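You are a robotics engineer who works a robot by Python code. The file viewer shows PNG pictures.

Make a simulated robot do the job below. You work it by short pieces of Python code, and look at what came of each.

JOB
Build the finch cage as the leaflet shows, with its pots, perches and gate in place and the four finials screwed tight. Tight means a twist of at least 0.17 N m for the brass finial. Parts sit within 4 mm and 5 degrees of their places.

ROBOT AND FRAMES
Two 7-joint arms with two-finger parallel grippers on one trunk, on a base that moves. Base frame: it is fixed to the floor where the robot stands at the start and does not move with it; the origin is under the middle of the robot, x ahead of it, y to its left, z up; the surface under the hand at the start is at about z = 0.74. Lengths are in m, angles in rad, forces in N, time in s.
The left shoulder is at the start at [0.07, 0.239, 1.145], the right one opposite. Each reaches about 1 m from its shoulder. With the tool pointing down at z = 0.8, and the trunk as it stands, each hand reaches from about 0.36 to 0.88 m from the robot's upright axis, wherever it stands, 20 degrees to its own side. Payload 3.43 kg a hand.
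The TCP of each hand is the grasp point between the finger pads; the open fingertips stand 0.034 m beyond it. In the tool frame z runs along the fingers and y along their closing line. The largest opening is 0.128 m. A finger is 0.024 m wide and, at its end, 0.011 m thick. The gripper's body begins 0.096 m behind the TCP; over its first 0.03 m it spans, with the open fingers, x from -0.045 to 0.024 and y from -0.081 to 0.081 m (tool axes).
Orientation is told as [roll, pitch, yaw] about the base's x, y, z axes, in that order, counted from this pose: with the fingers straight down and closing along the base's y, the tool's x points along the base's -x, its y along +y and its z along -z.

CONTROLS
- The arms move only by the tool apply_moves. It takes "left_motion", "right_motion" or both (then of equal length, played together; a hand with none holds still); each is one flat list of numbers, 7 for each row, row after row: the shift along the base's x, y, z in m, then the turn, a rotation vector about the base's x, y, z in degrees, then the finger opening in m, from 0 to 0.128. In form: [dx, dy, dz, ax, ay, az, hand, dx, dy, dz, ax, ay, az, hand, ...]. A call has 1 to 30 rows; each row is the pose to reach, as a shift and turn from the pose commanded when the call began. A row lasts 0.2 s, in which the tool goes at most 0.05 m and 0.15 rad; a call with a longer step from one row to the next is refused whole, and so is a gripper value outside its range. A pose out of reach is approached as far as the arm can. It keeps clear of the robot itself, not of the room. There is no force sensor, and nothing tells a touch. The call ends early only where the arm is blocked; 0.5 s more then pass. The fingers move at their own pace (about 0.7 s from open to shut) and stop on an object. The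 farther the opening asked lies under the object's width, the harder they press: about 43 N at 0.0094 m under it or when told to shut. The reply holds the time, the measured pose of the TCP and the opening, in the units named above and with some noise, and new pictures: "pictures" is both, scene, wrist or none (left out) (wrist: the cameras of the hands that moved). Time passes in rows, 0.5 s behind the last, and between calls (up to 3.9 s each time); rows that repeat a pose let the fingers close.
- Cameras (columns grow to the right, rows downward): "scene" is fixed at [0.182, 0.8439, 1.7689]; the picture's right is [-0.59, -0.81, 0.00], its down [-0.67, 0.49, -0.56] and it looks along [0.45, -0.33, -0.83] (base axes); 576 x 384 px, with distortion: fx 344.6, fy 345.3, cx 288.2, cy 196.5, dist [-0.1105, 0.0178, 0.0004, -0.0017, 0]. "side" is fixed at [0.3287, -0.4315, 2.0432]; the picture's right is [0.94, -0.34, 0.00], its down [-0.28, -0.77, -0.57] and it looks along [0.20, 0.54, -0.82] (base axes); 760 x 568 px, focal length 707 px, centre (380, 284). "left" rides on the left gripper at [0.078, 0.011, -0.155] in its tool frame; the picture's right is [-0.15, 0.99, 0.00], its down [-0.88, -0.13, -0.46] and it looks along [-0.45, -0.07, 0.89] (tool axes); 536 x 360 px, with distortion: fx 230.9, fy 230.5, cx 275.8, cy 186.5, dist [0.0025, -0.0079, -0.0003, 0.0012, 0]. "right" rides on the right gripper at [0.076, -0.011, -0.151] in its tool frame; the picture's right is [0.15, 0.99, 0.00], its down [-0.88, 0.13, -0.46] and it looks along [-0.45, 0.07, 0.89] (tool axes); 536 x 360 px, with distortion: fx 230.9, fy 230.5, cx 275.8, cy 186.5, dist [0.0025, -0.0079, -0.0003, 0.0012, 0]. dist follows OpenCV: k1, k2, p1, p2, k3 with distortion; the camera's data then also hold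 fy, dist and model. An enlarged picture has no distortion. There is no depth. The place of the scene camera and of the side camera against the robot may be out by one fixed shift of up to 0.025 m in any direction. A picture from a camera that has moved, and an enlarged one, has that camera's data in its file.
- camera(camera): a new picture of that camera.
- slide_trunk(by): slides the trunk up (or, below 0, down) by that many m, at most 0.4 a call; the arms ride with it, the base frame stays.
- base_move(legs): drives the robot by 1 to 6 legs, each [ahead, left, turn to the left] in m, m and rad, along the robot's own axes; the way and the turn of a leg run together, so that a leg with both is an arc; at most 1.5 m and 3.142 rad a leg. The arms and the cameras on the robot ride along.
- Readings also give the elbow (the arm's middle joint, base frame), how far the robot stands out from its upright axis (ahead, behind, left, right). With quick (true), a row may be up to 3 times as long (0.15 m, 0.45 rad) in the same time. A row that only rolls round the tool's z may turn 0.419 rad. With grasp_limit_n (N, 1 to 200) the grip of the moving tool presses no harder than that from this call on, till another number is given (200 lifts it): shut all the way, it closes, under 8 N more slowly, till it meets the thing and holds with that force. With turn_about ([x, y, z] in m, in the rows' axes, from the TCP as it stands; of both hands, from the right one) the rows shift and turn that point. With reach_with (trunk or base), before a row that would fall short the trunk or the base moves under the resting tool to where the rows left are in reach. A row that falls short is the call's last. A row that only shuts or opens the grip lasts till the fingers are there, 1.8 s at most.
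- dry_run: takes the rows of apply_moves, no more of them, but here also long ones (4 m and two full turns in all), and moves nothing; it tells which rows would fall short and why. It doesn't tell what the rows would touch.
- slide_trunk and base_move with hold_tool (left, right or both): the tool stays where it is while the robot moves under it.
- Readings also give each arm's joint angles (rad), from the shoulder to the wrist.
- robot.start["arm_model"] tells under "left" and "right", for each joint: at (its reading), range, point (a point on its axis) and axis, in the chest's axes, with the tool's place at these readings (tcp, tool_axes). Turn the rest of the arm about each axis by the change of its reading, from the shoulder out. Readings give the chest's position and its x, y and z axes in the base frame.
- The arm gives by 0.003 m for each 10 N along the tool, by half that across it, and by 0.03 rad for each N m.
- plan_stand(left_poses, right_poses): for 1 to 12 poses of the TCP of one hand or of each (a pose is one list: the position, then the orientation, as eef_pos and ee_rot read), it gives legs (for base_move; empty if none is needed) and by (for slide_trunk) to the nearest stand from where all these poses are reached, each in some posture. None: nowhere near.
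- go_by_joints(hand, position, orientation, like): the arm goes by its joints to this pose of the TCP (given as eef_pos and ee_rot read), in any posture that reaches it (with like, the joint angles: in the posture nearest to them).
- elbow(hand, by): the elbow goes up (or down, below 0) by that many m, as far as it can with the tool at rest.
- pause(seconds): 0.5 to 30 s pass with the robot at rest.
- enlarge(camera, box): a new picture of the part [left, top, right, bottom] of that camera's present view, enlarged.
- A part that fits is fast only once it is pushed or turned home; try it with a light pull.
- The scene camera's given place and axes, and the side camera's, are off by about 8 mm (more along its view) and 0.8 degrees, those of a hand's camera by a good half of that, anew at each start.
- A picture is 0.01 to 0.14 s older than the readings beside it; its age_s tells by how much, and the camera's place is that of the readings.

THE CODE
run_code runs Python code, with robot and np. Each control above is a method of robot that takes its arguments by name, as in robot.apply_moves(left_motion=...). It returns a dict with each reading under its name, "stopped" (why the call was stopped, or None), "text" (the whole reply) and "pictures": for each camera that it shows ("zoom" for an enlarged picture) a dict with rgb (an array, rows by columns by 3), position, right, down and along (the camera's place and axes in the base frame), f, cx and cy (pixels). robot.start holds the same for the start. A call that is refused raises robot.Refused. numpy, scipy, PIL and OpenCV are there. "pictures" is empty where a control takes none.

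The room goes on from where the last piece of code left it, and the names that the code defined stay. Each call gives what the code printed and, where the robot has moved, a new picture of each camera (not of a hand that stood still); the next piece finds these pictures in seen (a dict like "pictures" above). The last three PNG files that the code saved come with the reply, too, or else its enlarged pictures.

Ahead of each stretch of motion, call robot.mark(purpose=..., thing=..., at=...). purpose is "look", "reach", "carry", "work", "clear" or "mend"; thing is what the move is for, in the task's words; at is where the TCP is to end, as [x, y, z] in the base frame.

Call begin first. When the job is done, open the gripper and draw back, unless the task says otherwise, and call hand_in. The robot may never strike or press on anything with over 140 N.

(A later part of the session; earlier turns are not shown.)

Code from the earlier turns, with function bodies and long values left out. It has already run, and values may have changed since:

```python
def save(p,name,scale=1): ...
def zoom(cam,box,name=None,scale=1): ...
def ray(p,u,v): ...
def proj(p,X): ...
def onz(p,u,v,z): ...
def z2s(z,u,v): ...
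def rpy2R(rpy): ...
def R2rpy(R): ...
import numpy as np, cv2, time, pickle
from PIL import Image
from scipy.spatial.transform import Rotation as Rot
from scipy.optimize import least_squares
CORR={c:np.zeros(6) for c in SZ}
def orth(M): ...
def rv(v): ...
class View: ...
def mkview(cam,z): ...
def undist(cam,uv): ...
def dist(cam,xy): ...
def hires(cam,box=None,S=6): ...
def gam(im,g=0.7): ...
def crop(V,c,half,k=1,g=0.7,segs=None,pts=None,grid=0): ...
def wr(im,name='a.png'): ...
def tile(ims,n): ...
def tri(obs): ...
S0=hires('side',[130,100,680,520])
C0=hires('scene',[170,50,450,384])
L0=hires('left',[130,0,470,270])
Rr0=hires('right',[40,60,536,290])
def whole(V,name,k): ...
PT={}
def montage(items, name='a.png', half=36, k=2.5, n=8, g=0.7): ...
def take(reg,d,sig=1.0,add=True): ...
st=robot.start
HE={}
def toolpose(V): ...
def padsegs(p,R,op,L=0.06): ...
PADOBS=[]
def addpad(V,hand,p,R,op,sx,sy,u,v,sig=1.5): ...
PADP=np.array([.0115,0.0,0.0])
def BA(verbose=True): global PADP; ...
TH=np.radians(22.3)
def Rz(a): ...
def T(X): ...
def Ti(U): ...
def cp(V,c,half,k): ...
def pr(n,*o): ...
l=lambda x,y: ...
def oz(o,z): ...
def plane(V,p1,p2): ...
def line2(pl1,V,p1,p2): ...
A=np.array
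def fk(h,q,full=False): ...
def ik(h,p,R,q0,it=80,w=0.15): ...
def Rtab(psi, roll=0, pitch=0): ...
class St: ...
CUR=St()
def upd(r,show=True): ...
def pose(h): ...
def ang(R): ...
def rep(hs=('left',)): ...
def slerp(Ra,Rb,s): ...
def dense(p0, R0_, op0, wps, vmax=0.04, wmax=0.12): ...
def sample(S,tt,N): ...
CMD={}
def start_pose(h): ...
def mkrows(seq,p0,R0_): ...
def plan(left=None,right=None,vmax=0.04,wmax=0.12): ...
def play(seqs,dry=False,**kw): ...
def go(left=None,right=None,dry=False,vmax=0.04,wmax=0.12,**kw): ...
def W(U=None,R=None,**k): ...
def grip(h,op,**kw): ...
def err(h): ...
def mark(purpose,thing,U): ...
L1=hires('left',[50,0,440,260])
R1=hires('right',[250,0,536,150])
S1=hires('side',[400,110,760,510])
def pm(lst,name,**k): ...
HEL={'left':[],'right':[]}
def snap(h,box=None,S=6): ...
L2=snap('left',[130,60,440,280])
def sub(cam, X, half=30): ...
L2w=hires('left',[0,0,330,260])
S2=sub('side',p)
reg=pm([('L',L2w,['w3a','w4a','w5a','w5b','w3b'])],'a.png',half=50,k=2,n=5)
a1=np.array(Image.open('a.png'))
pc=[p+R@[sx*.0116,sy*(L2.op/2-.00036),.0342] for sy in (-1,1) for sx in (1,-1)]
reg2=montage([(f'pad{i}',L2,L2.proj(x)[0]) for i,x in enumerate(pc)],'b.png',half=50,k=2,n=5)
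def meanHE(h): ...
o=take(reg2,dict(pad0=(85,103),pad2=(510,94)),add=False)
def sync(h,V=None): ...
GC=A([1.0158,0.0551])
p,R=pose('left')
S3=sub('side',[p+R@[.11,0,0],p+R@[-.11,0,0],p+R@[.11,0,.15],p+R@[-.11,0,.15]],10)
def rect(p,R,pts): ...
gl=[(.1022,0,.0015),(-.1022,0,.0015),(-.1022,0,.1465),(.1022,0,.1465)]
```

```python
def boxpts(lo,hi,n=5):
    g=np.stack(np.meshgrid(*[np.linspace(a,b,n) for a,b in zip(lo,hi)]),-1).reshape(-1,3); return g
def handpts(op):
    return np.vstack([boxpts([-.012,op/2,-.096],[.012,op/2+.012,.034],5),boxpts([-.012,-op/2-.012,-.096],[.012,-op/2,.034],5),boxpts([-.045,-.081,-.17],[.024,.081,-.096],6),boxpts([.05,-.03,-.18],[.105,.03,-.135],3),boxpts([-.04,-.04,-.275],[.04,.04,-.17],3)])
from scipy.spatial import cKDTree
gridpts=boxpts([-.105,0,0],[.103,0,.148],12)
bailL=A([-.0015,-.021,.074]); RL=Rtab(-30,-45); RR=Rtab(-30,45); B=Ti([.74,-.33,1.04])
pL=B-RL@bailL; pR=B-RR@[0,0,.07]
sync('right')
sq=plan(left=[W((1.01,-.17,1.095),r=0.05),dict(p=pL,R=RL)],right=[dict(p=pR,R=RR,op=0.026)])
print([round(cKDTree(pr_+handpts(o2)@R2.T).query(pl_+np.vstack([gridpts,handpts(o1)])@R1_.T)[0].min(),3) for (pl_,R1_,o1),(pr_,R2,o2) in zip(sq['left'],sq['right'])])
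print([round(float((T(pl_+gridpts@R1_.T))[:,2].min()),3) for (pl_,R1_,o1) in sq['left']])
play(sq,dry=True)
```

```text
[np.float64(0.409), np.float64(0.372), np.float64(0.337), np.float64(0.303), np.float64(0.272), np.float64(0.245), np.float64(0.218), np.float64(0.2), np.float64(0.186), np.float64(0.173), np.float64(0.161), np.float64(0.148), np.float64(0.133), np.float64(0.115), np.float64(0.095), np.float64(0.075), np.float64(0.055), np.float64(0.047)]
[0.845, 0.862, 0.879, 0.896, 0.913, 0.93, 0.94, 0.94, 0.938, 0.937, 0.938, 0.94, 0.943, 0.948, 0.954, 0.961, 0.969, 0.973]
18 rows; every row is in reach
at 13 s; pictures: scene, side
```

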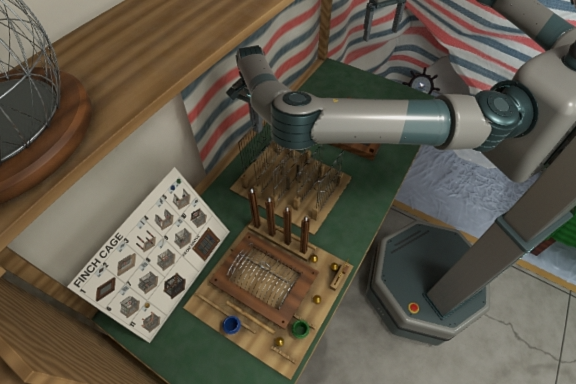

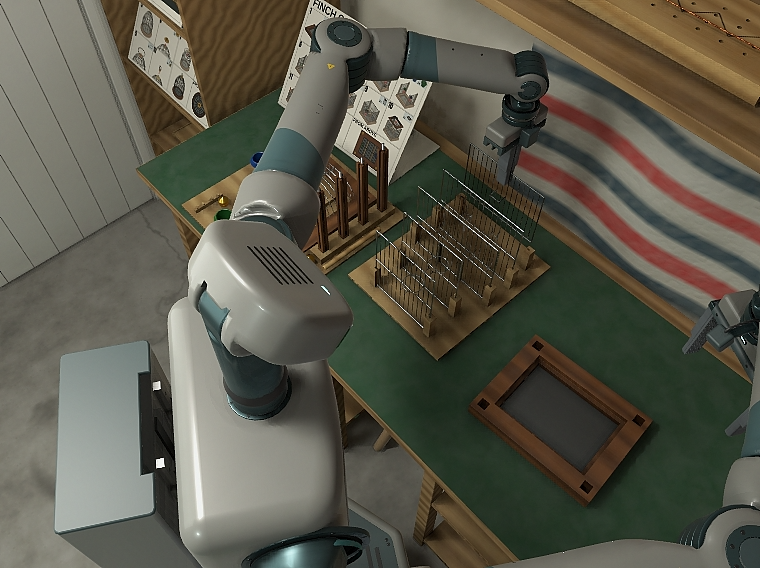

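```python
mark('carry','floor grid',T(pL))
play(sq); rep(('left','right')); print(err('left'),err('right'))
R2v=snap('right',[150,80,420,290]); L3=snap('left',[190,110,350,240])
pl_,Rl=toolpose(L3); pr_,Rr=toolpose(R2v)
def bail(p,R): 
    q=[p+R@A(a) for a in [(.0115,0,.074),(.0115,-.021,.074),(-.0145,-.021,.074),(-.0145,0,.074)]]; return list(zip(q[:-1],q[1:]))
wr(tile([crop(R2v,R2v.proj(pr_+Rr@[0,0,.05])[0],(500,350),1,segs=padsegs(pr_,Rr,R2v.op)+bail(pl_,Rl)),crop(L3,L3.proj(pl_+Rl@[0,-.01,.06])[0],(350,350),1,segs=bail(pl_,Rl))],2)[:,:1700])
print(Rr.T@(pl_+Rl@bailL-pr_))
```

```text
left t=18.0 T [ 0.7726 -0.27    1.0754] rpy [-45.09  -0.06 -30.03] op 0.0023 q [1.726, 1.056, -1.831, 1.993, 2.192, -0.848, 0.651] elb [0.776 0.204 1.294] chest z 1.2636
right t=18.0 T [ 0.713  -0.375   1.0908] rpy [ 44.92   0.06 -30.15] op 0.0261 q [1.272, 0.494, -1.189, 1.976, -1.604, 1.11, -1.738] elb [ 0.398 -0.745  1.16 ] chest z 1.2636
(array([ 0.35,  1.1 , -2.08]), array([-0.11, -0.  , -0.03])) (array([-2.22, -2.14,  1.3 ]), array([-0.04,  0.09, -0.15]))
[-0.0004 -0.0017  0.0789]
at 18 s; pictures: scene, right, left, side, a.png
```

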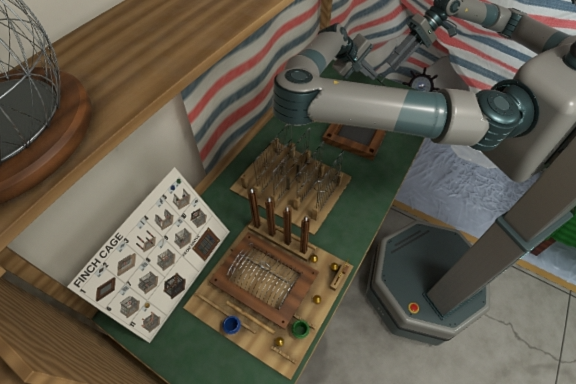

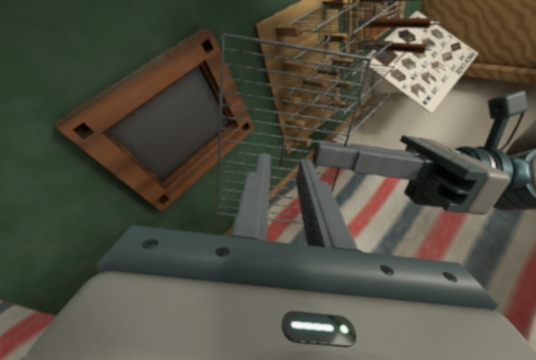

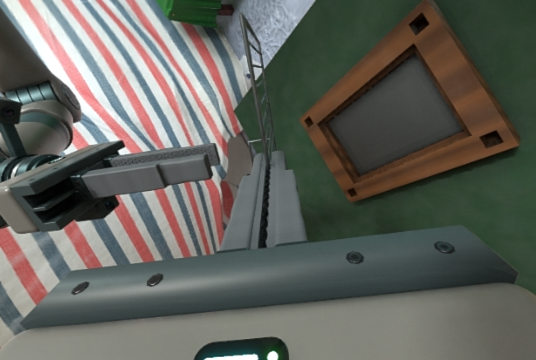

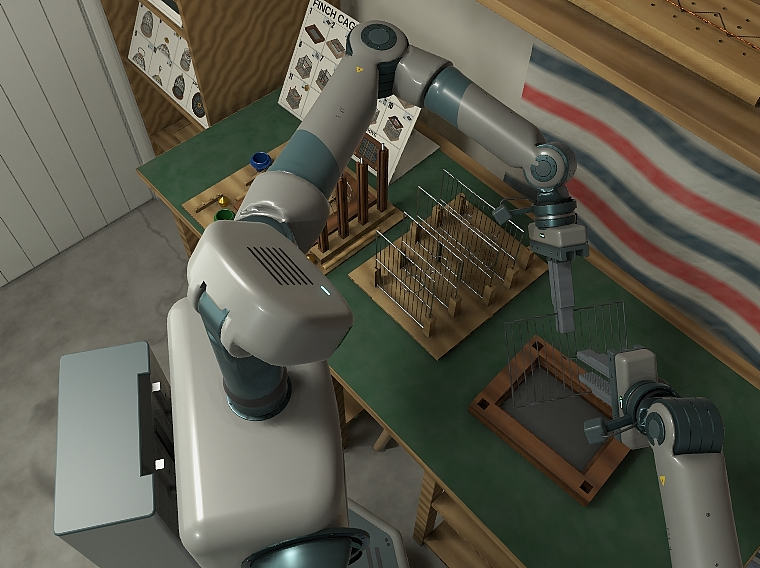

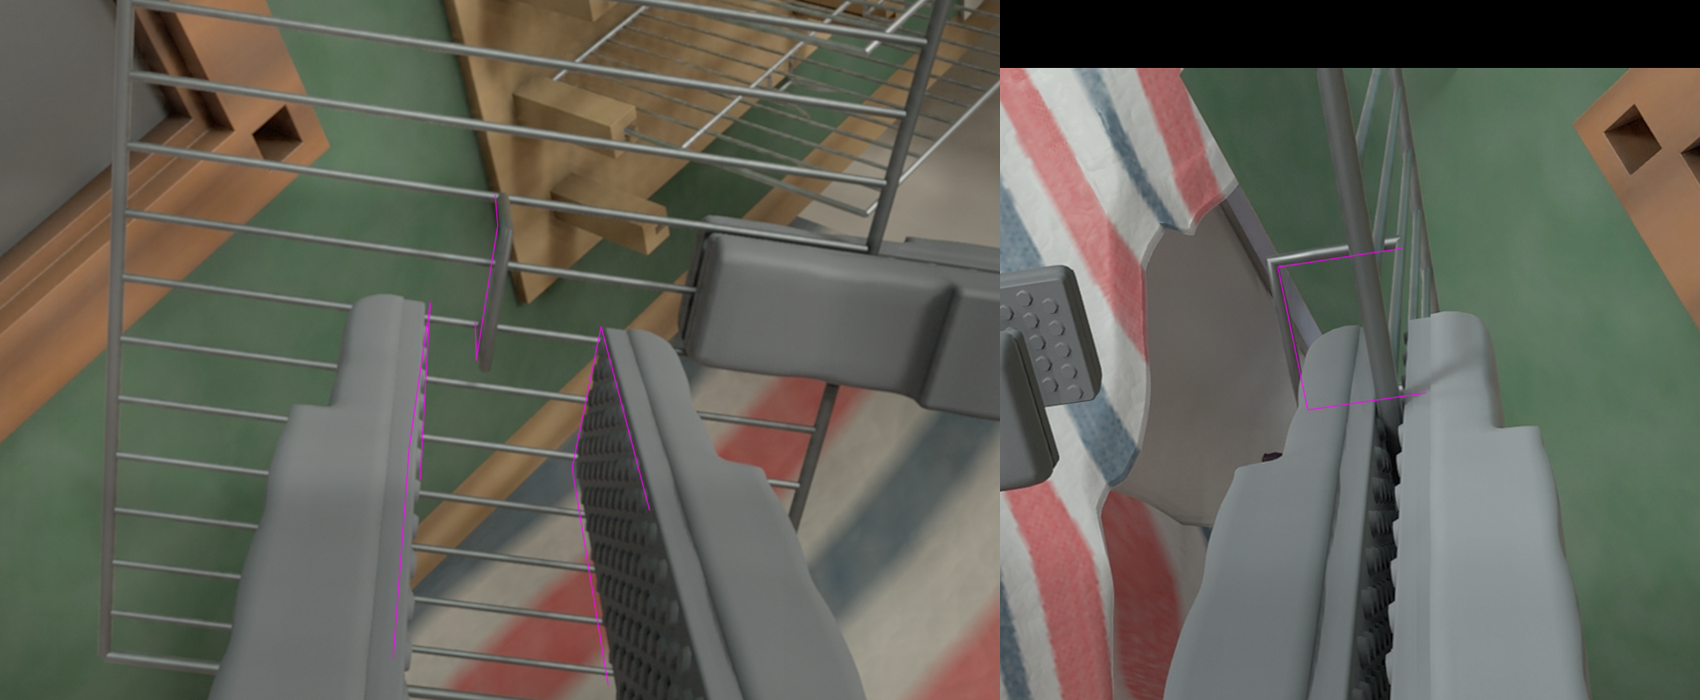

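```python
for h,V in (('left',L3),('right',R2v)):
    p,R=toolpose(V); p2,R2=pose(h); print(h,T(p-p2)*1000,ang(R),ang(R2))
r_=cp(R2v,R2v.proj(pr_+Rr@[0,0,.05])[0],(500,350),1); l_=cp(L3,L3.proj(pl_+Rl@[0,-.01,.06])[0],(350,350),1)
for n,o in (('top near',(r_(507,232),l_(272,262))),('base near',(r_(503,200),l_(398,240)))):
    X,e=tri(o); print(n,'in right',Rr.T@(X-pr_),'in left',Rl.T@(X-pl_),e)
# recess of the base from the side view
CB=np.mean([PT[n] for n in ('s1','s2','s3','s4')],0); d=(PT['s4']+PT['s3']-PT['s1']-PT['s2']); CA=np.arctan2(d[1],d[0])-np.pi/2; print(T(CB),np.degrees(CA-TH))
def Cg(x,y,z=0): return CB+Rz(CA)@[x,y,z]
def crect(hx,hy,z,x0=0,y0=0):
    q=[Cg(x0+a*hx,y0+b*hy,z) for a,b in ((1,1),(1,-1),(-1,-1),(-1,1))]; return list(zip(q,q[1:]+q[:1]))
segs=crect(.11,.14,0)+crect(.076,.106,0)+crect(.076,.106,-.01)
for a_ in (1,-1):
    for b_ in (1,-1): segs+=crect(.011,.011,0,a_*.09,b_*.12)
wr(crop(S1,S1.proj(CB)[0],(570,520),1.3,segs=segs))
```

```text
left [ 0.7409  1.0077 -1.5465] [-45.1095   0.0136 -29.9144] [-45.0918  -0.0573 -30.0349]
right [0.4345 0.0945 2.8031] [ 44.8983   0.0608 -30.22  ] [ 44.9199   0.0573 -30.1495]
top near in right [ 0.0129 -0.0002  0.078 ] in left [ 0.0118 -0.0218  0.0725] [1.04, 1.04]
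base near in right [ 0.0132 -0.0004  0.0993] in left [ 0.012  -0.0006  0.0726] [1.23, 1.23]
[ 0.7849 -0.3382  0.7726] 4.467765674764097
at 18 s; pictures: a.png
```

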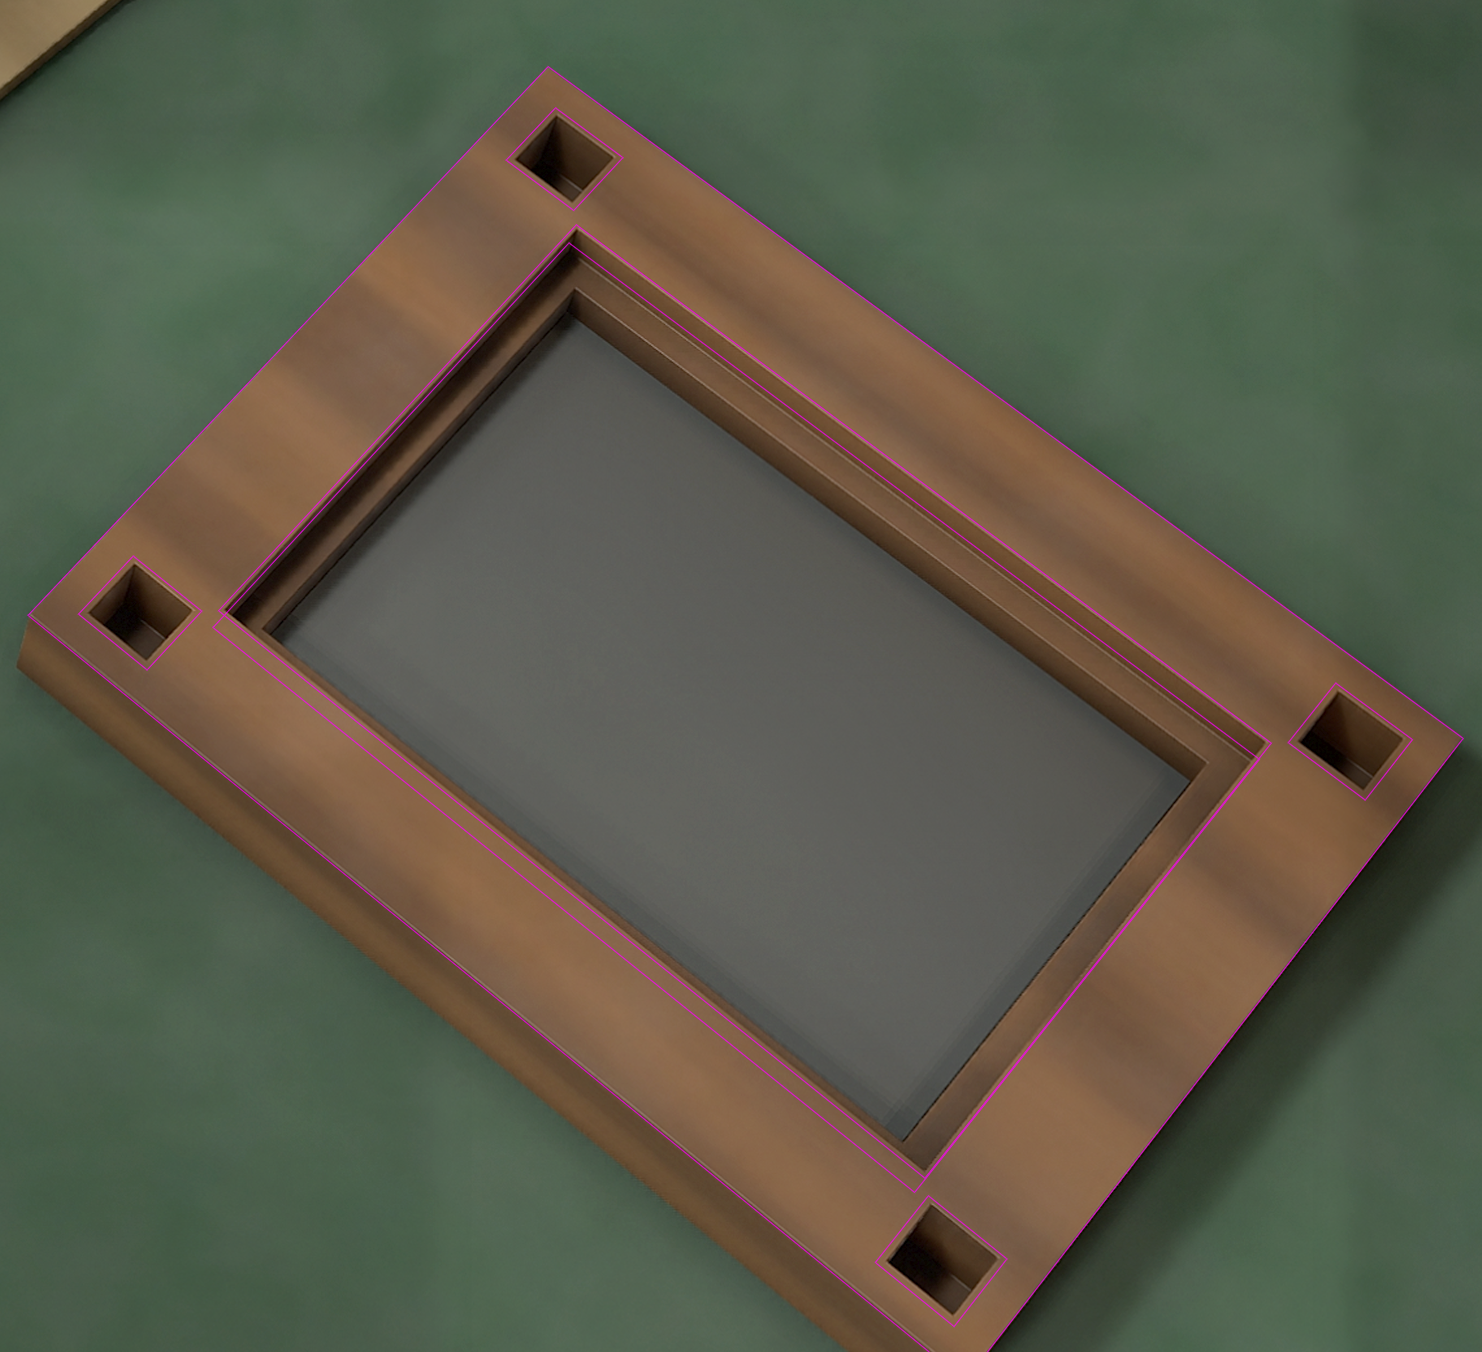

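```python
def campose(h):
    V=mkview(h,robot.camera(camera=h)['pictures'][h]); return toolpose(V)
for i in range(3):
    for h in ('left','right'):
        p,R=campose(h); print(h,T(p),ang(R).round(2),end=' | ')
    print()
for h in ('left','right'):
    p,R=toolpose(mkview(h,seen[h])); print('seen',h,T(p),ang(R).round(2))
r=upd(robot.pause(seconds=0.5)); rep(('left','right')); print(r['chest axes'],r['chest position'])
for h in ('left','right'):
    p,R=campose(h); print(h,T(p),ang(R).round(2),end=' | ')
wr(np.zeros((8,8,3),np.uint8))
```

```text
left [ 0.7734 -0.269   1.0739] [-45.11   0.01 -29.91] | right [ 0.7135 -0.3749  1.0936] [ 44.9    0.06 -30.22] | 
left [ 0.7734 -0.269   1.0739] [-45.11   0.01 -29.91] | right [ 0.7135 -0.3749  1.0936] [ 44.9    0.06 -30.22] | 
left [ 0.7734 -0.269   1.0739] [-45.11   0.01 -29.91] | right [ 0.7135 -0.3749  1.0936] [ 44.9    0.06 -30.22] | 
seen left [ 0.7734 -0.269   1.0739] [-45.11   0.01 -29.91]
seen right [ 0.7135 -0.3749  1.0936] [ 44.9    0.06 -30.22]
left t=18.5 T [ 0.7727 -0.27    1.0752] rpy [-45.09  -0.06 -30.03] op 0.0023 q [1.726, 1.054, -1.831, 1.993, 2.192, -0.848, 0.651] elb [0.776 0.204 1.294] chest z 1.2636
right t=18.5 T [ 0.7132 -0.375   1.0909] rpy [ 44.92   0.06 -30.15] op 0.0261 q [1.272, 0.494, -1.189, 1.976, -1.604, 1.11, -1.738] elb [ 0.398 -0.745  1.16 ] chest z 1.2636
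[[0.9914, -0.1305, -0.0041], [0.1305, 0.9914, -0.001], [0.0042, 0.0004, 1.0]] [0.2644, -0.0679, 1.2636]
left [ 0.7735 -0.269   1.0736] [-45.11   0.02 -29.91] | right [ 0.7136 -0.3749  1.0937] [ 44.89   0.06 -30.21] |
at 18 s; pictures: scene, side, a.png
```

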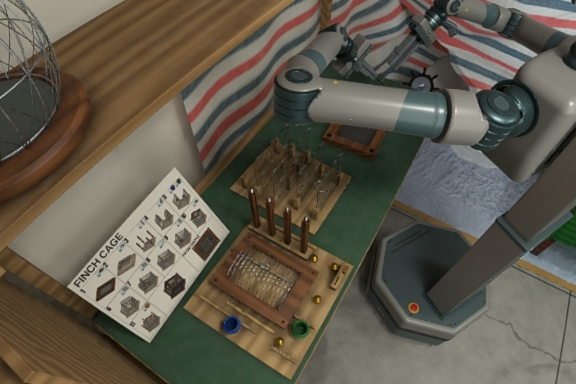

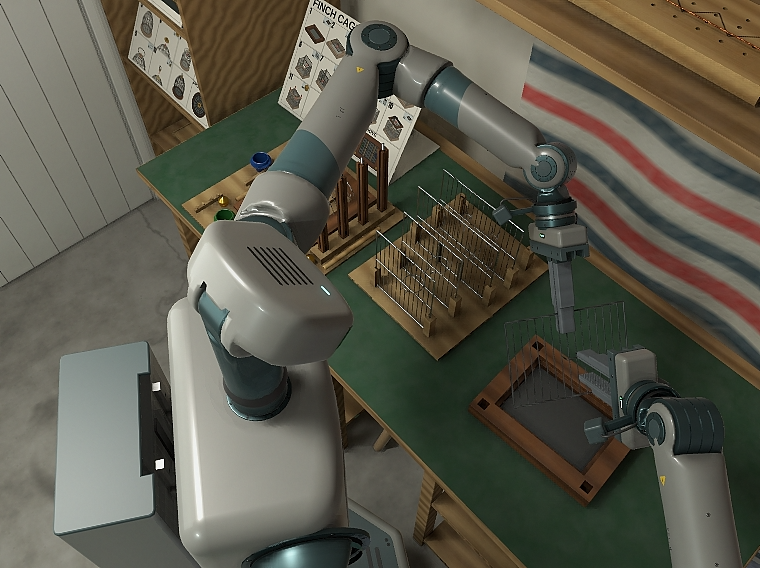

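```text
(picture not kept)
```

```python
L4=hires('left',[295,0,525,205]); R4=hires('right',[50,20,260,215])
reg=pm([('L',L4,['b1','b2','b3','b4','s1','s2','s3','s4']),('R',R4,['b1','b2','b3','b4','s1','s2','s3','s4'])],'a.png',half=64,k=1.5625,n=8)
```

```text
at 18 s; pictures: a.png
```

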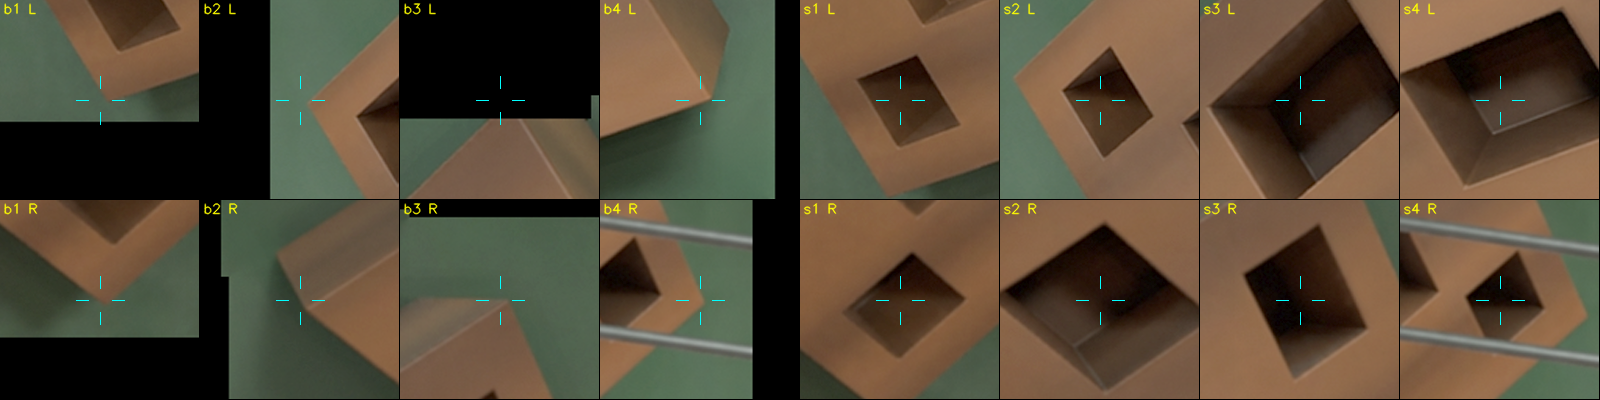

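```python
_=take(reg,{'b1 L':(108,102),'b2 L':(311,102),'b4 L':(712,98),'s1 L':(908.5,101.3),'s2 L':(1107.5,103.5),'b1 R':(106,302),'b2 R':(308,309),'b3 R':(511,300),'b4 R':(704,300),'s1 R':(905,305),'s3 R':(1307.5,301.5)},sig=1.3)
pr_,Rr=toolpose(R2v)
addpad(R2v,'right',pr_,Rr,.026,1,-1,*r_(424,302)[1:]); addpad(R2v,'right',pr_,Rr,.026,1,1,*r_(606,327)[1:])
names=BA()
for n in ['w5a','w5b','w3a','w4a','s1','s2','s3','s4','p1','p4','t3']: print(n,T(PT[n]),end='; ')
print()
for n,o in (('top near',(r_(507,232),l_(272,262))),('base near',(r_(503,200),l_(398,240)))):
    X,e=tri(o); print(n,'in right',Rr.T@(X-pr_),'in left',Rl.T@(X-pl_),e)
```

```text
side [ -9.0609  -3.1156  -4.9461 -11.1213   6.308   -4.2452] sd [1.6 1.9 1.1 1.2 1.1 0.7]
scene [ 0.2063  0.504  -8.2748  4.185  -5.2448 -0.7165] sd [1.4 1.5 1.2 1.2 1.3 1. ]
left [ 4.2674  2.3447  4.0004  0.7806 -1.0679  3.8877] sd [0.3 0.4 0.6 1.1 1.1 0.8]
right [ -6.7468   1.4293 -14.2283   1.1073  -2.3713   0.4667] sd [0.3 0.4 0.6 1.2 1.2 0.8]
pad [11.7859  0.77    0.5612] cost 47.14129758610679 177
view noise [[ 0.05 -0.05  0.02  0.17  0.25 -0.53]
 [ 0.11  0.08 -0.1   0.03  0.3   0.08]
 [-0.14  0.13  0.29 -0.39  0.34  0.39]
 [ 0.02  0.01  0.05 -0.11  0.26 -0.45]
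 [ 0.01 -0.04 -0.16  0.02  0.03 -0.04]
 [-0.38  0.12 -0.05 -0.01 -1.85  0.19]
 [-0.38 -0.27  0.09  0.38 -0.97  0.05]]
big: [('b2', 'scene', [0.8, 2.3]), ('w5b', 'left', [2.4, 1.2]), ('b2', 'left', [-2.5, 0.0]), ('b2', 'right', [0.4, -2.2]), ('b3', 'right', [-2.7, 1.2])]
w5a [1.0165 0.1576 0.8933]; w5b [ 1.0152 -0.0469  0.8938]; w3a [0.8799 0.17   0.934 ]; w4a [0.9541 0.1695 0.9338]; s1 [ 0.8844 -0.4508  0.7729]; s2 [ 0.7048 -0.4648  0.7731]; s3 [ 0.686  -0.2254  0.773 ]; s4 [ 0.8654 -0.2116  0.7729]; p1 [0.6998 0.282  0.9772]; p4 [0.8794 0.2829 0.9771]; t3 [0.5401 0.2359 0.746 ]; 
top near in right [ 0.013  -0.0003  0.078 ] in left [ 0.0118 -0.0219  0.0725] [1.04, 1.04]
base near in right [ 0.0133 -0.0004  0.0992] in left [ 0.0121 -0.0006  0.0727] [1.25, 1.25]
at 18 s; pictures: none, as the robot has not moved
```

```python
import copy
RD=[(L0,st['left_eef_pos'],rpy2R(st['left_ee_rot'])),(Rr0,st['right_eef_pos'],rpy2R(st['right_ee_rot'])),(L1,[0.7455,0.4041,1.1108],rpy2R([-0.002,0.003,-0.129])),(R1,[0.9629,-0.1569,1.1058],rpy2R([-0.001,0.004,-0.133])),
(L2,L2.tp,L2.tR),(L2w,L2.tp,L2.tR),(L4,*pose('left')),(R4,*pose('right')),(L3,*pose('left')),(R2v,*pose('right'))]
bak=[(V.p0.copy(),V.R0.copy()) for V,_,_ in RD]; bC=copy.deepcopy(CORR); bP=dict(PT); bPO=list(PADOBS); bpp=PADP.copy()
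for V,p,R in RD:
    p2,R2=toolpose(V); print(V.cam,(T(p2-p)*1000).round(1),(T(Rot.from_matrix(R2@R.T).as_rotvec())*1000).round(1))
    t,Rc=HE[V.cam]; V.p0=A(p)+R@t; V.R0=R@Rc
PADOBS[:]=[(V,h,*(toolpose(V) if V.cam==h else toolpose(L2)),op,sx,sy,u,v,s_) for V,h,p_,R_,op,sx,sy,u,v,s_ in PADOBS]
names=BA()
pr2,Rr2=toolpose(R2v)
for n,o in (('top near',(r_(507,232),l_(272,262))),('base near',(r_(503,200),l_(398,240)))):
    X,e=tri(o); print(n,'in right',Rr2.T@(X-pr2),e)
print(T(PT['t3']))
for (V,_,_),(p,R) in zip(RD,bak): V.p0=p; V.R0=R
CORR.update(bC); PT.update(bP); PADOBS[:]=bPO; PADP=bpp
```

```text
left [-0.  -0.  -0.4] [0.3 0.8 0.9]
right [-0.1 -0.1 -0.3] [ 1.  -3.2 -0.9]
left [-0.4  0.2  0.8] [-0.7  0.5 -0.1]
right [-0.2 -0.1  3.2] [-2.6 -0.4  0.8]
left [-0.2 -1.  -0.2] [-0.9 -2.1  2.4]
left [-0.2 -1.  -0.2] [-0.9 -2.1  2.4]
left [ 0.7  1.  -1.6] [0.4 1.4 2.2]
right [0.4 0.1 2.8] [-0.4  0.3 -1.1]
left [ 0.6  1.  -1.3] [0.4 1.2 2.1]
right [0.3 0.  2.7] [-0.3  0.2 -1.2]
side [-7.1917 -2.1888 -4.9233 -9.878   4.7836 -4.1595] sd [1.6 1.9 1.1 1.2 1.1 0.7]
scene [ 1.0628 -1.3155 -9.2075  2.5874 -6.3092 -0.8862] sd [1.4 1.5 1.2 1.3 1.3 1. ]
left [3.9145 2.9819 3.0695 2.128  0.9533 2.8307] sd [0.3 0.4 0.5 1.1 1.1 0.8]
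right [ -7.5774   1.4257 -14.7793  -0.4414   1.2671   1.6549] sd [0.3 0.4 0.5 1.2 1.2 0.8]
pad [11.7889  0.8034 -0.17  ] cost 42.82213826692305 177
view noise [[ 0.02 -0.1   0.02  0.44  0.03 -0.56]
 [ 0.14  0.12  0.34 -0.29  0.1   0.49]
 [ 0.    0.06 -0.23 -0.21 -0.53  0.87]
 [-0.31  0.03 -0.21  0.16 -0.43 -0.86]
 [ 0.01  0.21  0.17 -0.33  0.28 -0.33]
 [ 0.14  0.02 -0.01 -0.08  0.54 -0.11]
 [ 0.05 -0.13  0.04  0.09  0.25  0.17]]
big: [('b2', 'scene', [0.6, 2.3]), ('pad', 'right', [-2.1, -1.1])]
top near in right [ 0.0129 -0.0001  0.0743] [0.22, 0.22]
base near in right [ 0.0132 -0.0002  0.0958] [0.5, 0.5]
[0.5401 0.2364 0.7474]
at 18 s; pictures: none, as the robot has not moved
```

```python
lib4=r'''
from scipy.ndimage import map_coordinates, gaussian_filter1d
def _pose(s,corr=None):
    c=(CORR[s.cam] if corr is None else corr)+getattr(s,'d',0)
    return s.p0+s.R0@c[:3], s.R0@rv(c[3:6])
View.pose=_pose
def profiles(V,q,t,r,along=3):
    n=np.stack([-t[:,1],t[:,0]],1); s=np.arange(-r-4,r+4.01,0.5); al=np.arange(-along,along+1,1.5)
    P=q[:,None,None,:]+n[:,None,None,:]*s[None,:,None,None]+t[:,None,None,:]*al[None,None,:,None]
    sh=P.shape[:3]; im=cv2.remap(V.img,P[...,0].reshape(sh[0],-1).astype(np.float32),P[...,1].reshape(sh[0],-1).astype(np.float32),cv2.INTER_LINEAR).reshape(*sh,3).astype(np.float32)
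    return n,s,255*(im.mean(2)/255)**0.6,im.min(axis=(1,2)).max(1)
def findedges(V,segs,r=6,step=8,thr=1.2):
    # returns seg index, fraction, measured point, normal, strength
    I=[];Fr=[];Q=[];Tt=[]; h,w=V.img.shape[:2]; pc,Rc=V.pose()
    for i,sg in enumerate(segs):
        if min((sg[0]-pc)@Rc[:,2],(sg[1]-pc)@Rc[:,2])<0.02: continue
        e=V.proj(np.array(sg[:2])); L=np.linalg.norm(e[1]-e[0]); m=int(np.clip(L/step,2,60)); f=(np.arange(m)+.5)/m; f=f*(1-min(8/L,.5))+min(4/L,.25)
        q=V.proj(sg[0]+f[:,None]*(sg[1]-sg[0])); ok=(q[:,0]>r+5)&(q[:,1]>r+5)&(q[:,0]<w-r-5)&(q[:,1]<h-r-5)
        I+=[i]*ok.sum(); Fr+=list(f[ok]); Q+=list(q[ok]); Tt+=[(e[1]-e[0])/L]*ok.sum()
    if not I: return [np.zeros((0,)+s_) for s_ in ((),(),(2,),(2,),())]
    I=np.array(I);Fr=np.array(Fr);Q=np.array(Q);Tt=np.array(Tt)
    n,s,pf,mn=profiles(V,Q,Tt,r); g=np.linalg.norm(gaussian_filter1d(pf,2.0,axis=1,order=1),axis=2)*2
    sc=g*np.exp(-0.5*(s/(0.9*r))**2); sc[:,np.abs(s)>r]=0; j=sc.argmax(1); k=np.arange(len(j))
    for _ in range(4): j=np.clip(j+(g[k,np.minimum(j+1,len(s)-1)]>g[k,j]).astype(int)-(g[k,j-1]>g[k,j]).astype(int),1,len(s)-2)
    a,b,c=g[k,j-1],g[k,j],g[k,j+1]; off=s[j]+0.5*np.clip(0.5*(a-c)/np.minimum(a-2*b+c,-1e-6),-1,1)
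    ok=(b>thr)&(np.abs(off)<r)&(mn>0)
    return I[ok],Fr[ok],(Q+n*off[:,None])[ok],n[ok],b[ok]
def efit(views,model,x0,sig,rs=(8,5,3),setv=None,sp=2.0,verbose=True,step=8):
    # model(x,V)->segs ; setv(x) may set view offsets
    x0=np.array(x0,float); sig=np.array(sig,float); x=x0.copy()
    for r in rs:
        if setv: setv(x)
        E=[findedges(V,model(x,V),r,step) for V in views]
        def res(y,parts=False):
            xx=x0+y*sig
            if setv: setv(xx)
            out=[]
            for V,(I,Fr,Q,n,b) in zip(views,E):
                if len(I)==0: out.append(np.zeros(0)); continue
                sg=np.array([s[:2] for s in model(xx,V)]); X=sg[I,0]+Fr[:,None]*(sg[I,1]-sg[I,0]); out.append(((V.proj(X)-Q)*n).sum(1))
            if parts: return out
            e=np.concatenate(out); c=r/5; e=np.sign(e)*c*np.sqrt(np.log1p((e/c)**2))
            return np.r_[e/sp,y]
        s=least_squares(res,(x-x0)/sig); x=x0+s.x*sig
    P=res(s.x,True)
    if verbose: print('  efit n,med|e|,inl:',[(V.cam,len(e),round(float(np.median(np.abs(e))),2) if len(e) else 0,round(float((np.abs(e)<1).mean()),2) if len(e) else 0) for V,e in zip(views,P)])
    return x,np.sqrt(np.diag(np.linalg.inv(s.jac.T@s.jac)))*sig
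'''
open('lib4.py','w').write(lib4); exec(lib4)
def basesegs(c,a,dm=(.11,.14,.075,.105,.0095)):
    Rm=Rz(a); out=[]
    def rc(hx,hy,x0=0,y0=0):
        q=[c+Rm@[x0+s1*hx,y0+s2*hy,0] for s1,s2 in ((1,1),(1,-1),(-1,-1),(-1,1))]; return list(zip(q,q[1:]+q[:1]))
    out=rc(dm[0],dm[1])+rc(dm[2],dm[3])
    for s1 in (1,-1):
        for s2 in (1,-1): out+=rc(dm[4],dm[4],s1*.09,s2*.12)
    return out
CB=np.mean([PT[n] for n in ('s1','s2','s3','s4')],0)
x,sd=efit([S1,C0],lambda x,V:basesegs(x[:3],x[3],x[4:]),[*CB,CA,.11,.14,.075,.105,.0095],[.002]*3+[.005]+[.001]*5)
print(T(x[:3]),np.degrees(x[3]-TH),x[4:]*1000,sd*1000); CB,CA,DM=x[:3],x[3],x[4:]
def locate(V,segs,sg=(.002,.003),verbose=True,rs=(10,6,3)):
    def setv(x): V.d=x
    x,sd=efit([V],lambda x,V:segs,np.zeros(6),[sg[0]]*3+[sg[1]]*3,rs=rs,setv=setv,verbose=verbose); V.d=x; return x,sd
for V,p,R in RD:
    if V in (Rr0,L1,R1,L4,R4):
        x,sd=locate(V,basesegs(CB,CA,DM),(.004,.003),False); print(V.cam,'shift',(T(V.R0@x[:3])*1000).round(1),(T(V.R0@x[3:])*1000).round(1),'sd',(sd*1000).round(1),'| reading',(T(p-toolpose(V)[0])*1000).round(1)); V.d=0
```

```text
efit n,med|e|,inl: [('side', 554, 0.13, 0.99), ('scene', 257, 0.37, 0.87)]
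[ 0.7854 -0.3381  0.7727] 4.536509250779699 [109.8481 140.005   75.0194 105.0701   9.3223] [0.0859 0.0647 0.1763 0.4283 0.0675 0.0627 0.068  0.0683 0.0817]
right shift [0.1 0.2 0. ] [ 0.4 -0.4  0.8] sd [0.9 1.  0.3 1.8 1.6 0.7] | reading [0.1 0.1 0.3]
left shift [-0.  -0.9 -0.1] [ 1.4 -0.7  1. ] sd [0.7 1.  0.9 1.5 1.3 0.9] | reading [ 0.4 -0.2 -0.8]
right shift [ 0.3 -1.6 -2.1] [ 4.2 -0.9  1.9] sd [0.8 0.9 0.5 1.9 1.3 1. ] | reading [ 0.2  0.1 -3.2]
left shift [-0.1 -0.5  1.1] [ 0.4 -0.3 -0.7] sd [0.4 0.5 0.1 0.9 0.8 1. ] | reading [-0.7 -1.   1.6]
right shift [-0.6 -0.8 -2.9] [ 2.2 -2.   0.9] sd [0.7 0.4 0.2 0.8 1.3 0.8] | reading [-0.4 -0.1 -2.8]
at 18 s; pictures: none, as the robot has not moved
```

```python
for V,p,R in RD:
    t,Rc=HE[V.cam]; V.p0=A(p)+R@t; V.R0=R@Rc; V.d=0
PADOBS[:]=[(V,h,*(toolpose(V) if V.cam==h else toolpose(L2)),op,sx,sy,u,v,s_) for V,h,p_,R_,op,sx,sy,u,v,s_ in PADOBS]
names=BA(False)
def snap(h,box=None,S=6):
    V=hires(h,box,S); p,R=pose(h); V.tp=p; V.tR=R; V.op=CUR.r[h+'_opening']; t,Rc=HE[h]; V.p0=p+R@t; V.R0=R@Rc; return V
def nominal(cam):
    V=View(); V.cam=cam
    if cam in HE: p,R=pose(cam); t,Rc=HE[cam]; V.p0=p+R@t; V.R0=R@Rc
    else: W_=S0 if cam=='side' else C0; V.p0=W_.p0; V.R0=W_.R0
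    return V
def sub(cam,X,half=20,S=6):
    p,R=nominal(cam).pose(); c=(np.atleast_2d(X)-p)@R; uv=dist(cam,c[:,:2]/c[:,2:]); box=[*(uv.min(0)-half),*(uv.max(0)+half)]
    return snap(cam,box,S) if cam in HE else hires(cam,box,S)
def sync(h): CMD[h]=pose(h)
x,sd=efit([S1,C0],lambda x,V:basesegs(x[:3],x[3],x[4:]),[*np.mean([PT[n] for n in ('s1','s2','s3','s4')],0),CA,*DM],[.002]*3+[.005]+[.001]*5)
print(T(x[:3]),np.degrees(x[3]-TH),x[4:]*1000); CB,CA,DM=x[:3],x[3],x[4:]
pr_,Rr=pose('right'); pl_,Rl=pose('left')
X,e=tri((r_(507,232),l_(272,262))); Bc=X+Rl@[-.013,0,0]; print(Rr.T@(Bc-pr_),e)
sync('right'); tgt=Bc-Rr@[0,0,.0185]
mark('reach','floor grid handle',T(tgt))
go(right=[dict(p=tgt,v=0.02,op=0.02)]); p,R=pose('right'); print('bail in right',R.T@(Bc-p),err('right'))
R5=sub('right',Bc,40); wr(crop(R5,R5.proj(Bc)[0],(300,230),1.3,segs=padsegs(p,R,R5.op),pts=[X]))
```

```text
efit n,med|e|,inl: [('side', 557, 0.12, 0.99), ('scene', 255, 0.37, 0.89)]
[ 0.7859 -0.3371  0.7727] 4.5511934215252605 [109.8218 139.9909  74.9997 105.0684   9.3185]
[-0.0001 -0.0001  0.0743] [0.22, 0.22]
bail in right [-0.0005  0.0017  0.0179] (array([-0.71, -0.43, -1.61]), array([0.07, 0.23, 0.11]))
at 20 s; pictures: scene, right, side, a.png
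```

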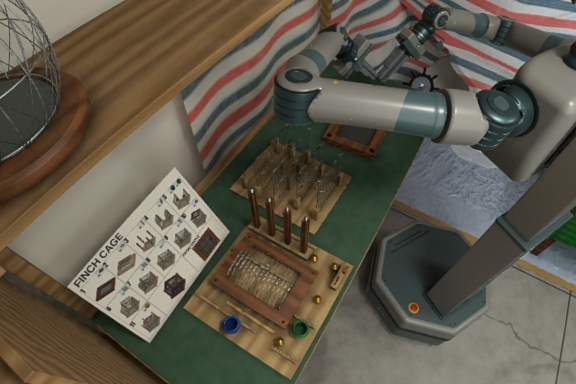

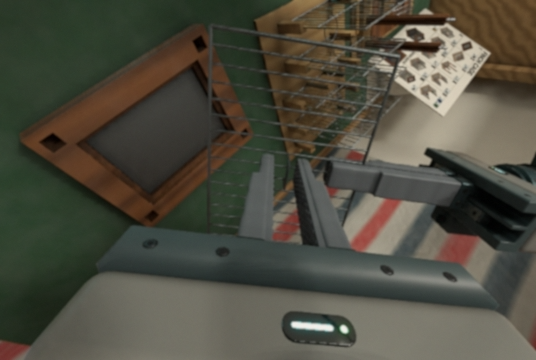

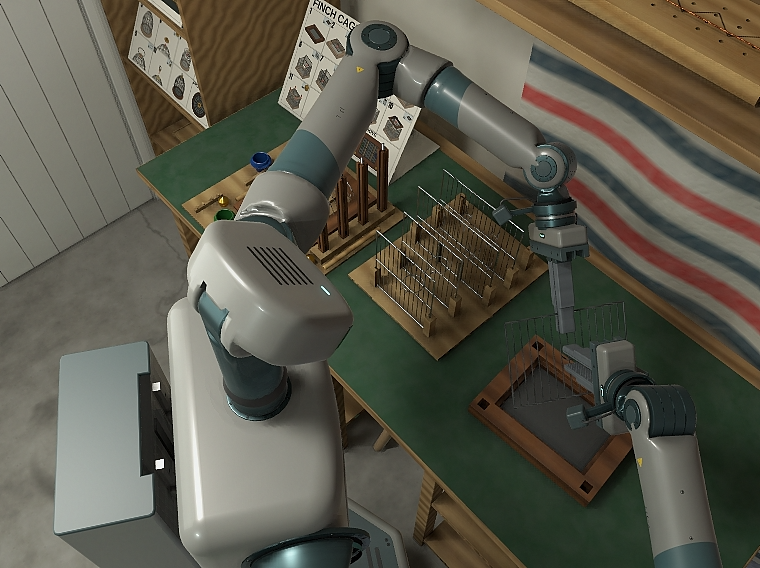

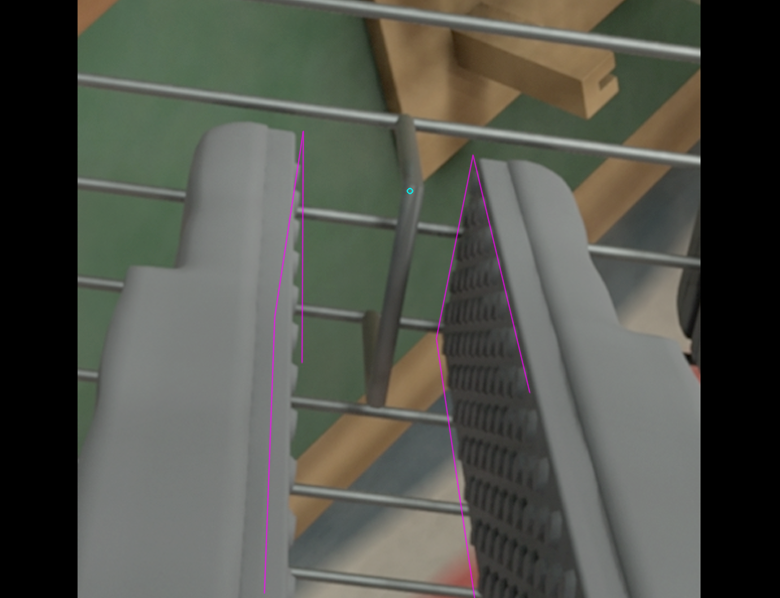

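```python
def hold(h,n=1,op=None,**kw):
    if op is not None: CUR.op[h]=op
    return play({h:[(CMD[h][0],CMD[h][1],CUR.op[h])]*n},**kw)
pc,Rc=CMD['right']; t2=pc+Rc@[0,.0019,0]
play({'right':[(t2,Rc,0.012),(t2,Rc,0.0),(t2,Rc,0.0),(t2,Rc,0.0)]}); rep(('right',))
mark('clear','floor grid',T(pl_-Rl[:,2]*.07))
sync('left'); pc,Rc=CMD['left']
play({'left':[(pc,Rc,0.018),(pc,Rc,0.018),(pc-Rc[:,2]*.015,Rc,0.018),(pc-Rc[:,2]*.045,Rc,0.018),(pc-Rc[:,2]*.07,Rc,0.018)]}); rep(('left','right'))
for n in ('p1','p2','p3','p4'): print(T(PT[n]))
```

```text
right t=20.7 T [ 0.7321 -0.3393  1.0509] rpy [ 44.98   0.06 -29.98] op 0.0013 q [1.222, 0.41, -1.241, 1.925, -1.703, 1.068, -1.726] elb [ 0.421 -0.72   1.138] chest z 1.2636
left t=22.5 T [ 0.7979 -0.2303  1.1255] rpy [-44.81   0.11 -30.03] op 0.0179 q [1.784, 1.134, -1.761, 1.941, 2.272, -1.019, 0.602] elb [0.76  0.235 1.301] chest z 1.2636
right t=22.5 T [ 0.732  -0.3422  1.0514] rpy [ 44.98   0.06 -29.98] op 0.0013 q [1.222, 0.412, -1.239, 1.925, -1.702, 1.068, -1.726] elb [ 0.421 -0.72   1.138] chest z 1.2636
[0.6997 0.2823 0.9782]
[0.7598 0.2828 0.9783]
[0.8193 0.2828 0.9781]
[0.8792 0.2833 0.9782]
at 23 s; pictures: scene, right, left, side
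```

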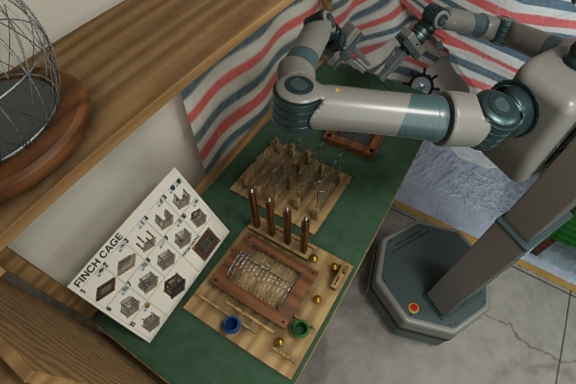

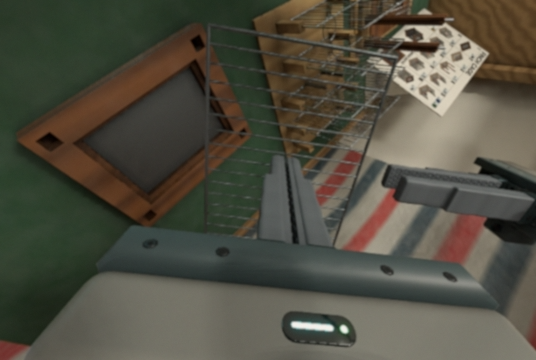

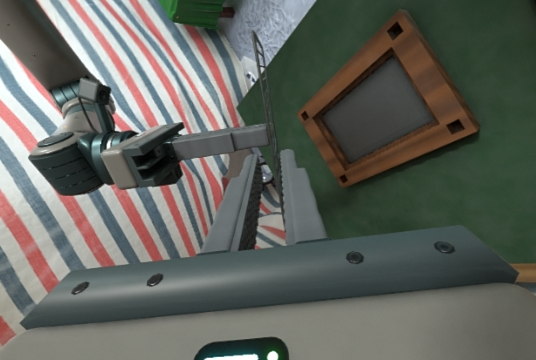

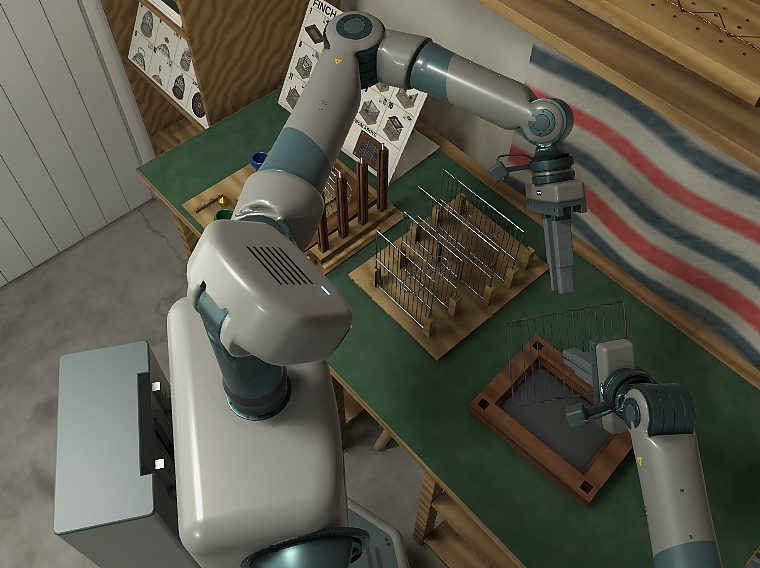

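```python
CAd=np.degrees(CA-TH); cb=T(CB)
sync('right'); sync('left')
mark('carry','floor grid',(cb[0],cb[1],.80))
sq=plan(right=[W((cb[0],cb[1],.88),Rtab(CAd-90),r=0.03),W((cb[0],cb[1],.824),v=0.02)],left=[W((.879,.283,1.06),Rtab(.3),op=0.04,r=0.02),W((.879,.283,1.025),v=0.02)])
play(sq,dry=True); play(sq); rep(('left','right')); print(err('left'),err('right'))
corn=[CB+Rz(CA)@[a*.11,b*.14,0] for a in (1,-1) for b in (1,-1)]
S4=sub('side',corn,8); R6=snap('right',[60,0,480,280],4)
p,R=pose('right'); gr=rect(p,R,[(.1022,.0725,.0395),(-.1022,.0725,.0395),(-.1022,-.0725,.0395),(.1022,-.0725,.0395)])
wr(crop(S4,S4.proj(CB)[0],(560,500),1,segs=gr),'a.png'); h,w=R6.img.shape[:2]; wr(crop(R6,(w/2,h/2),(w/2,h/2),.7,segs=gr+basesegs(CB,CA,DM)),'b.png')
```

```text
16 rows; every row is in reach
left t=26.2 T [0.88   0.287  1.0252] rpy [-0.06  0.    0.39] op 0.04 q [1.881, 1.777, -1.798, 1.712, 1.517, -1.655, 0.468] elb [0.562 0.406 1.236] chest z 1.2614
right t=26.2 T [ 0.7872 -0.3341  0.823 ] rpy [  0.    -0.11 -85.38] op 0.0013 q [1.199, -0.056, -1.574, 1.248, -1.932, 1.468, -0.848] elb [ 0.528 -0.553  1.106] chest z 1.2614
(array([1.03, 4.03, 0.2 ]), array([-0.06, -0.  ,  0.09])) (array([ 1.34,  3.01, -1.  ]), array([-0.11, -0.01,  0.07]))
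at 26 s; pictures: scene, right, left, side, a.png, b.png
```

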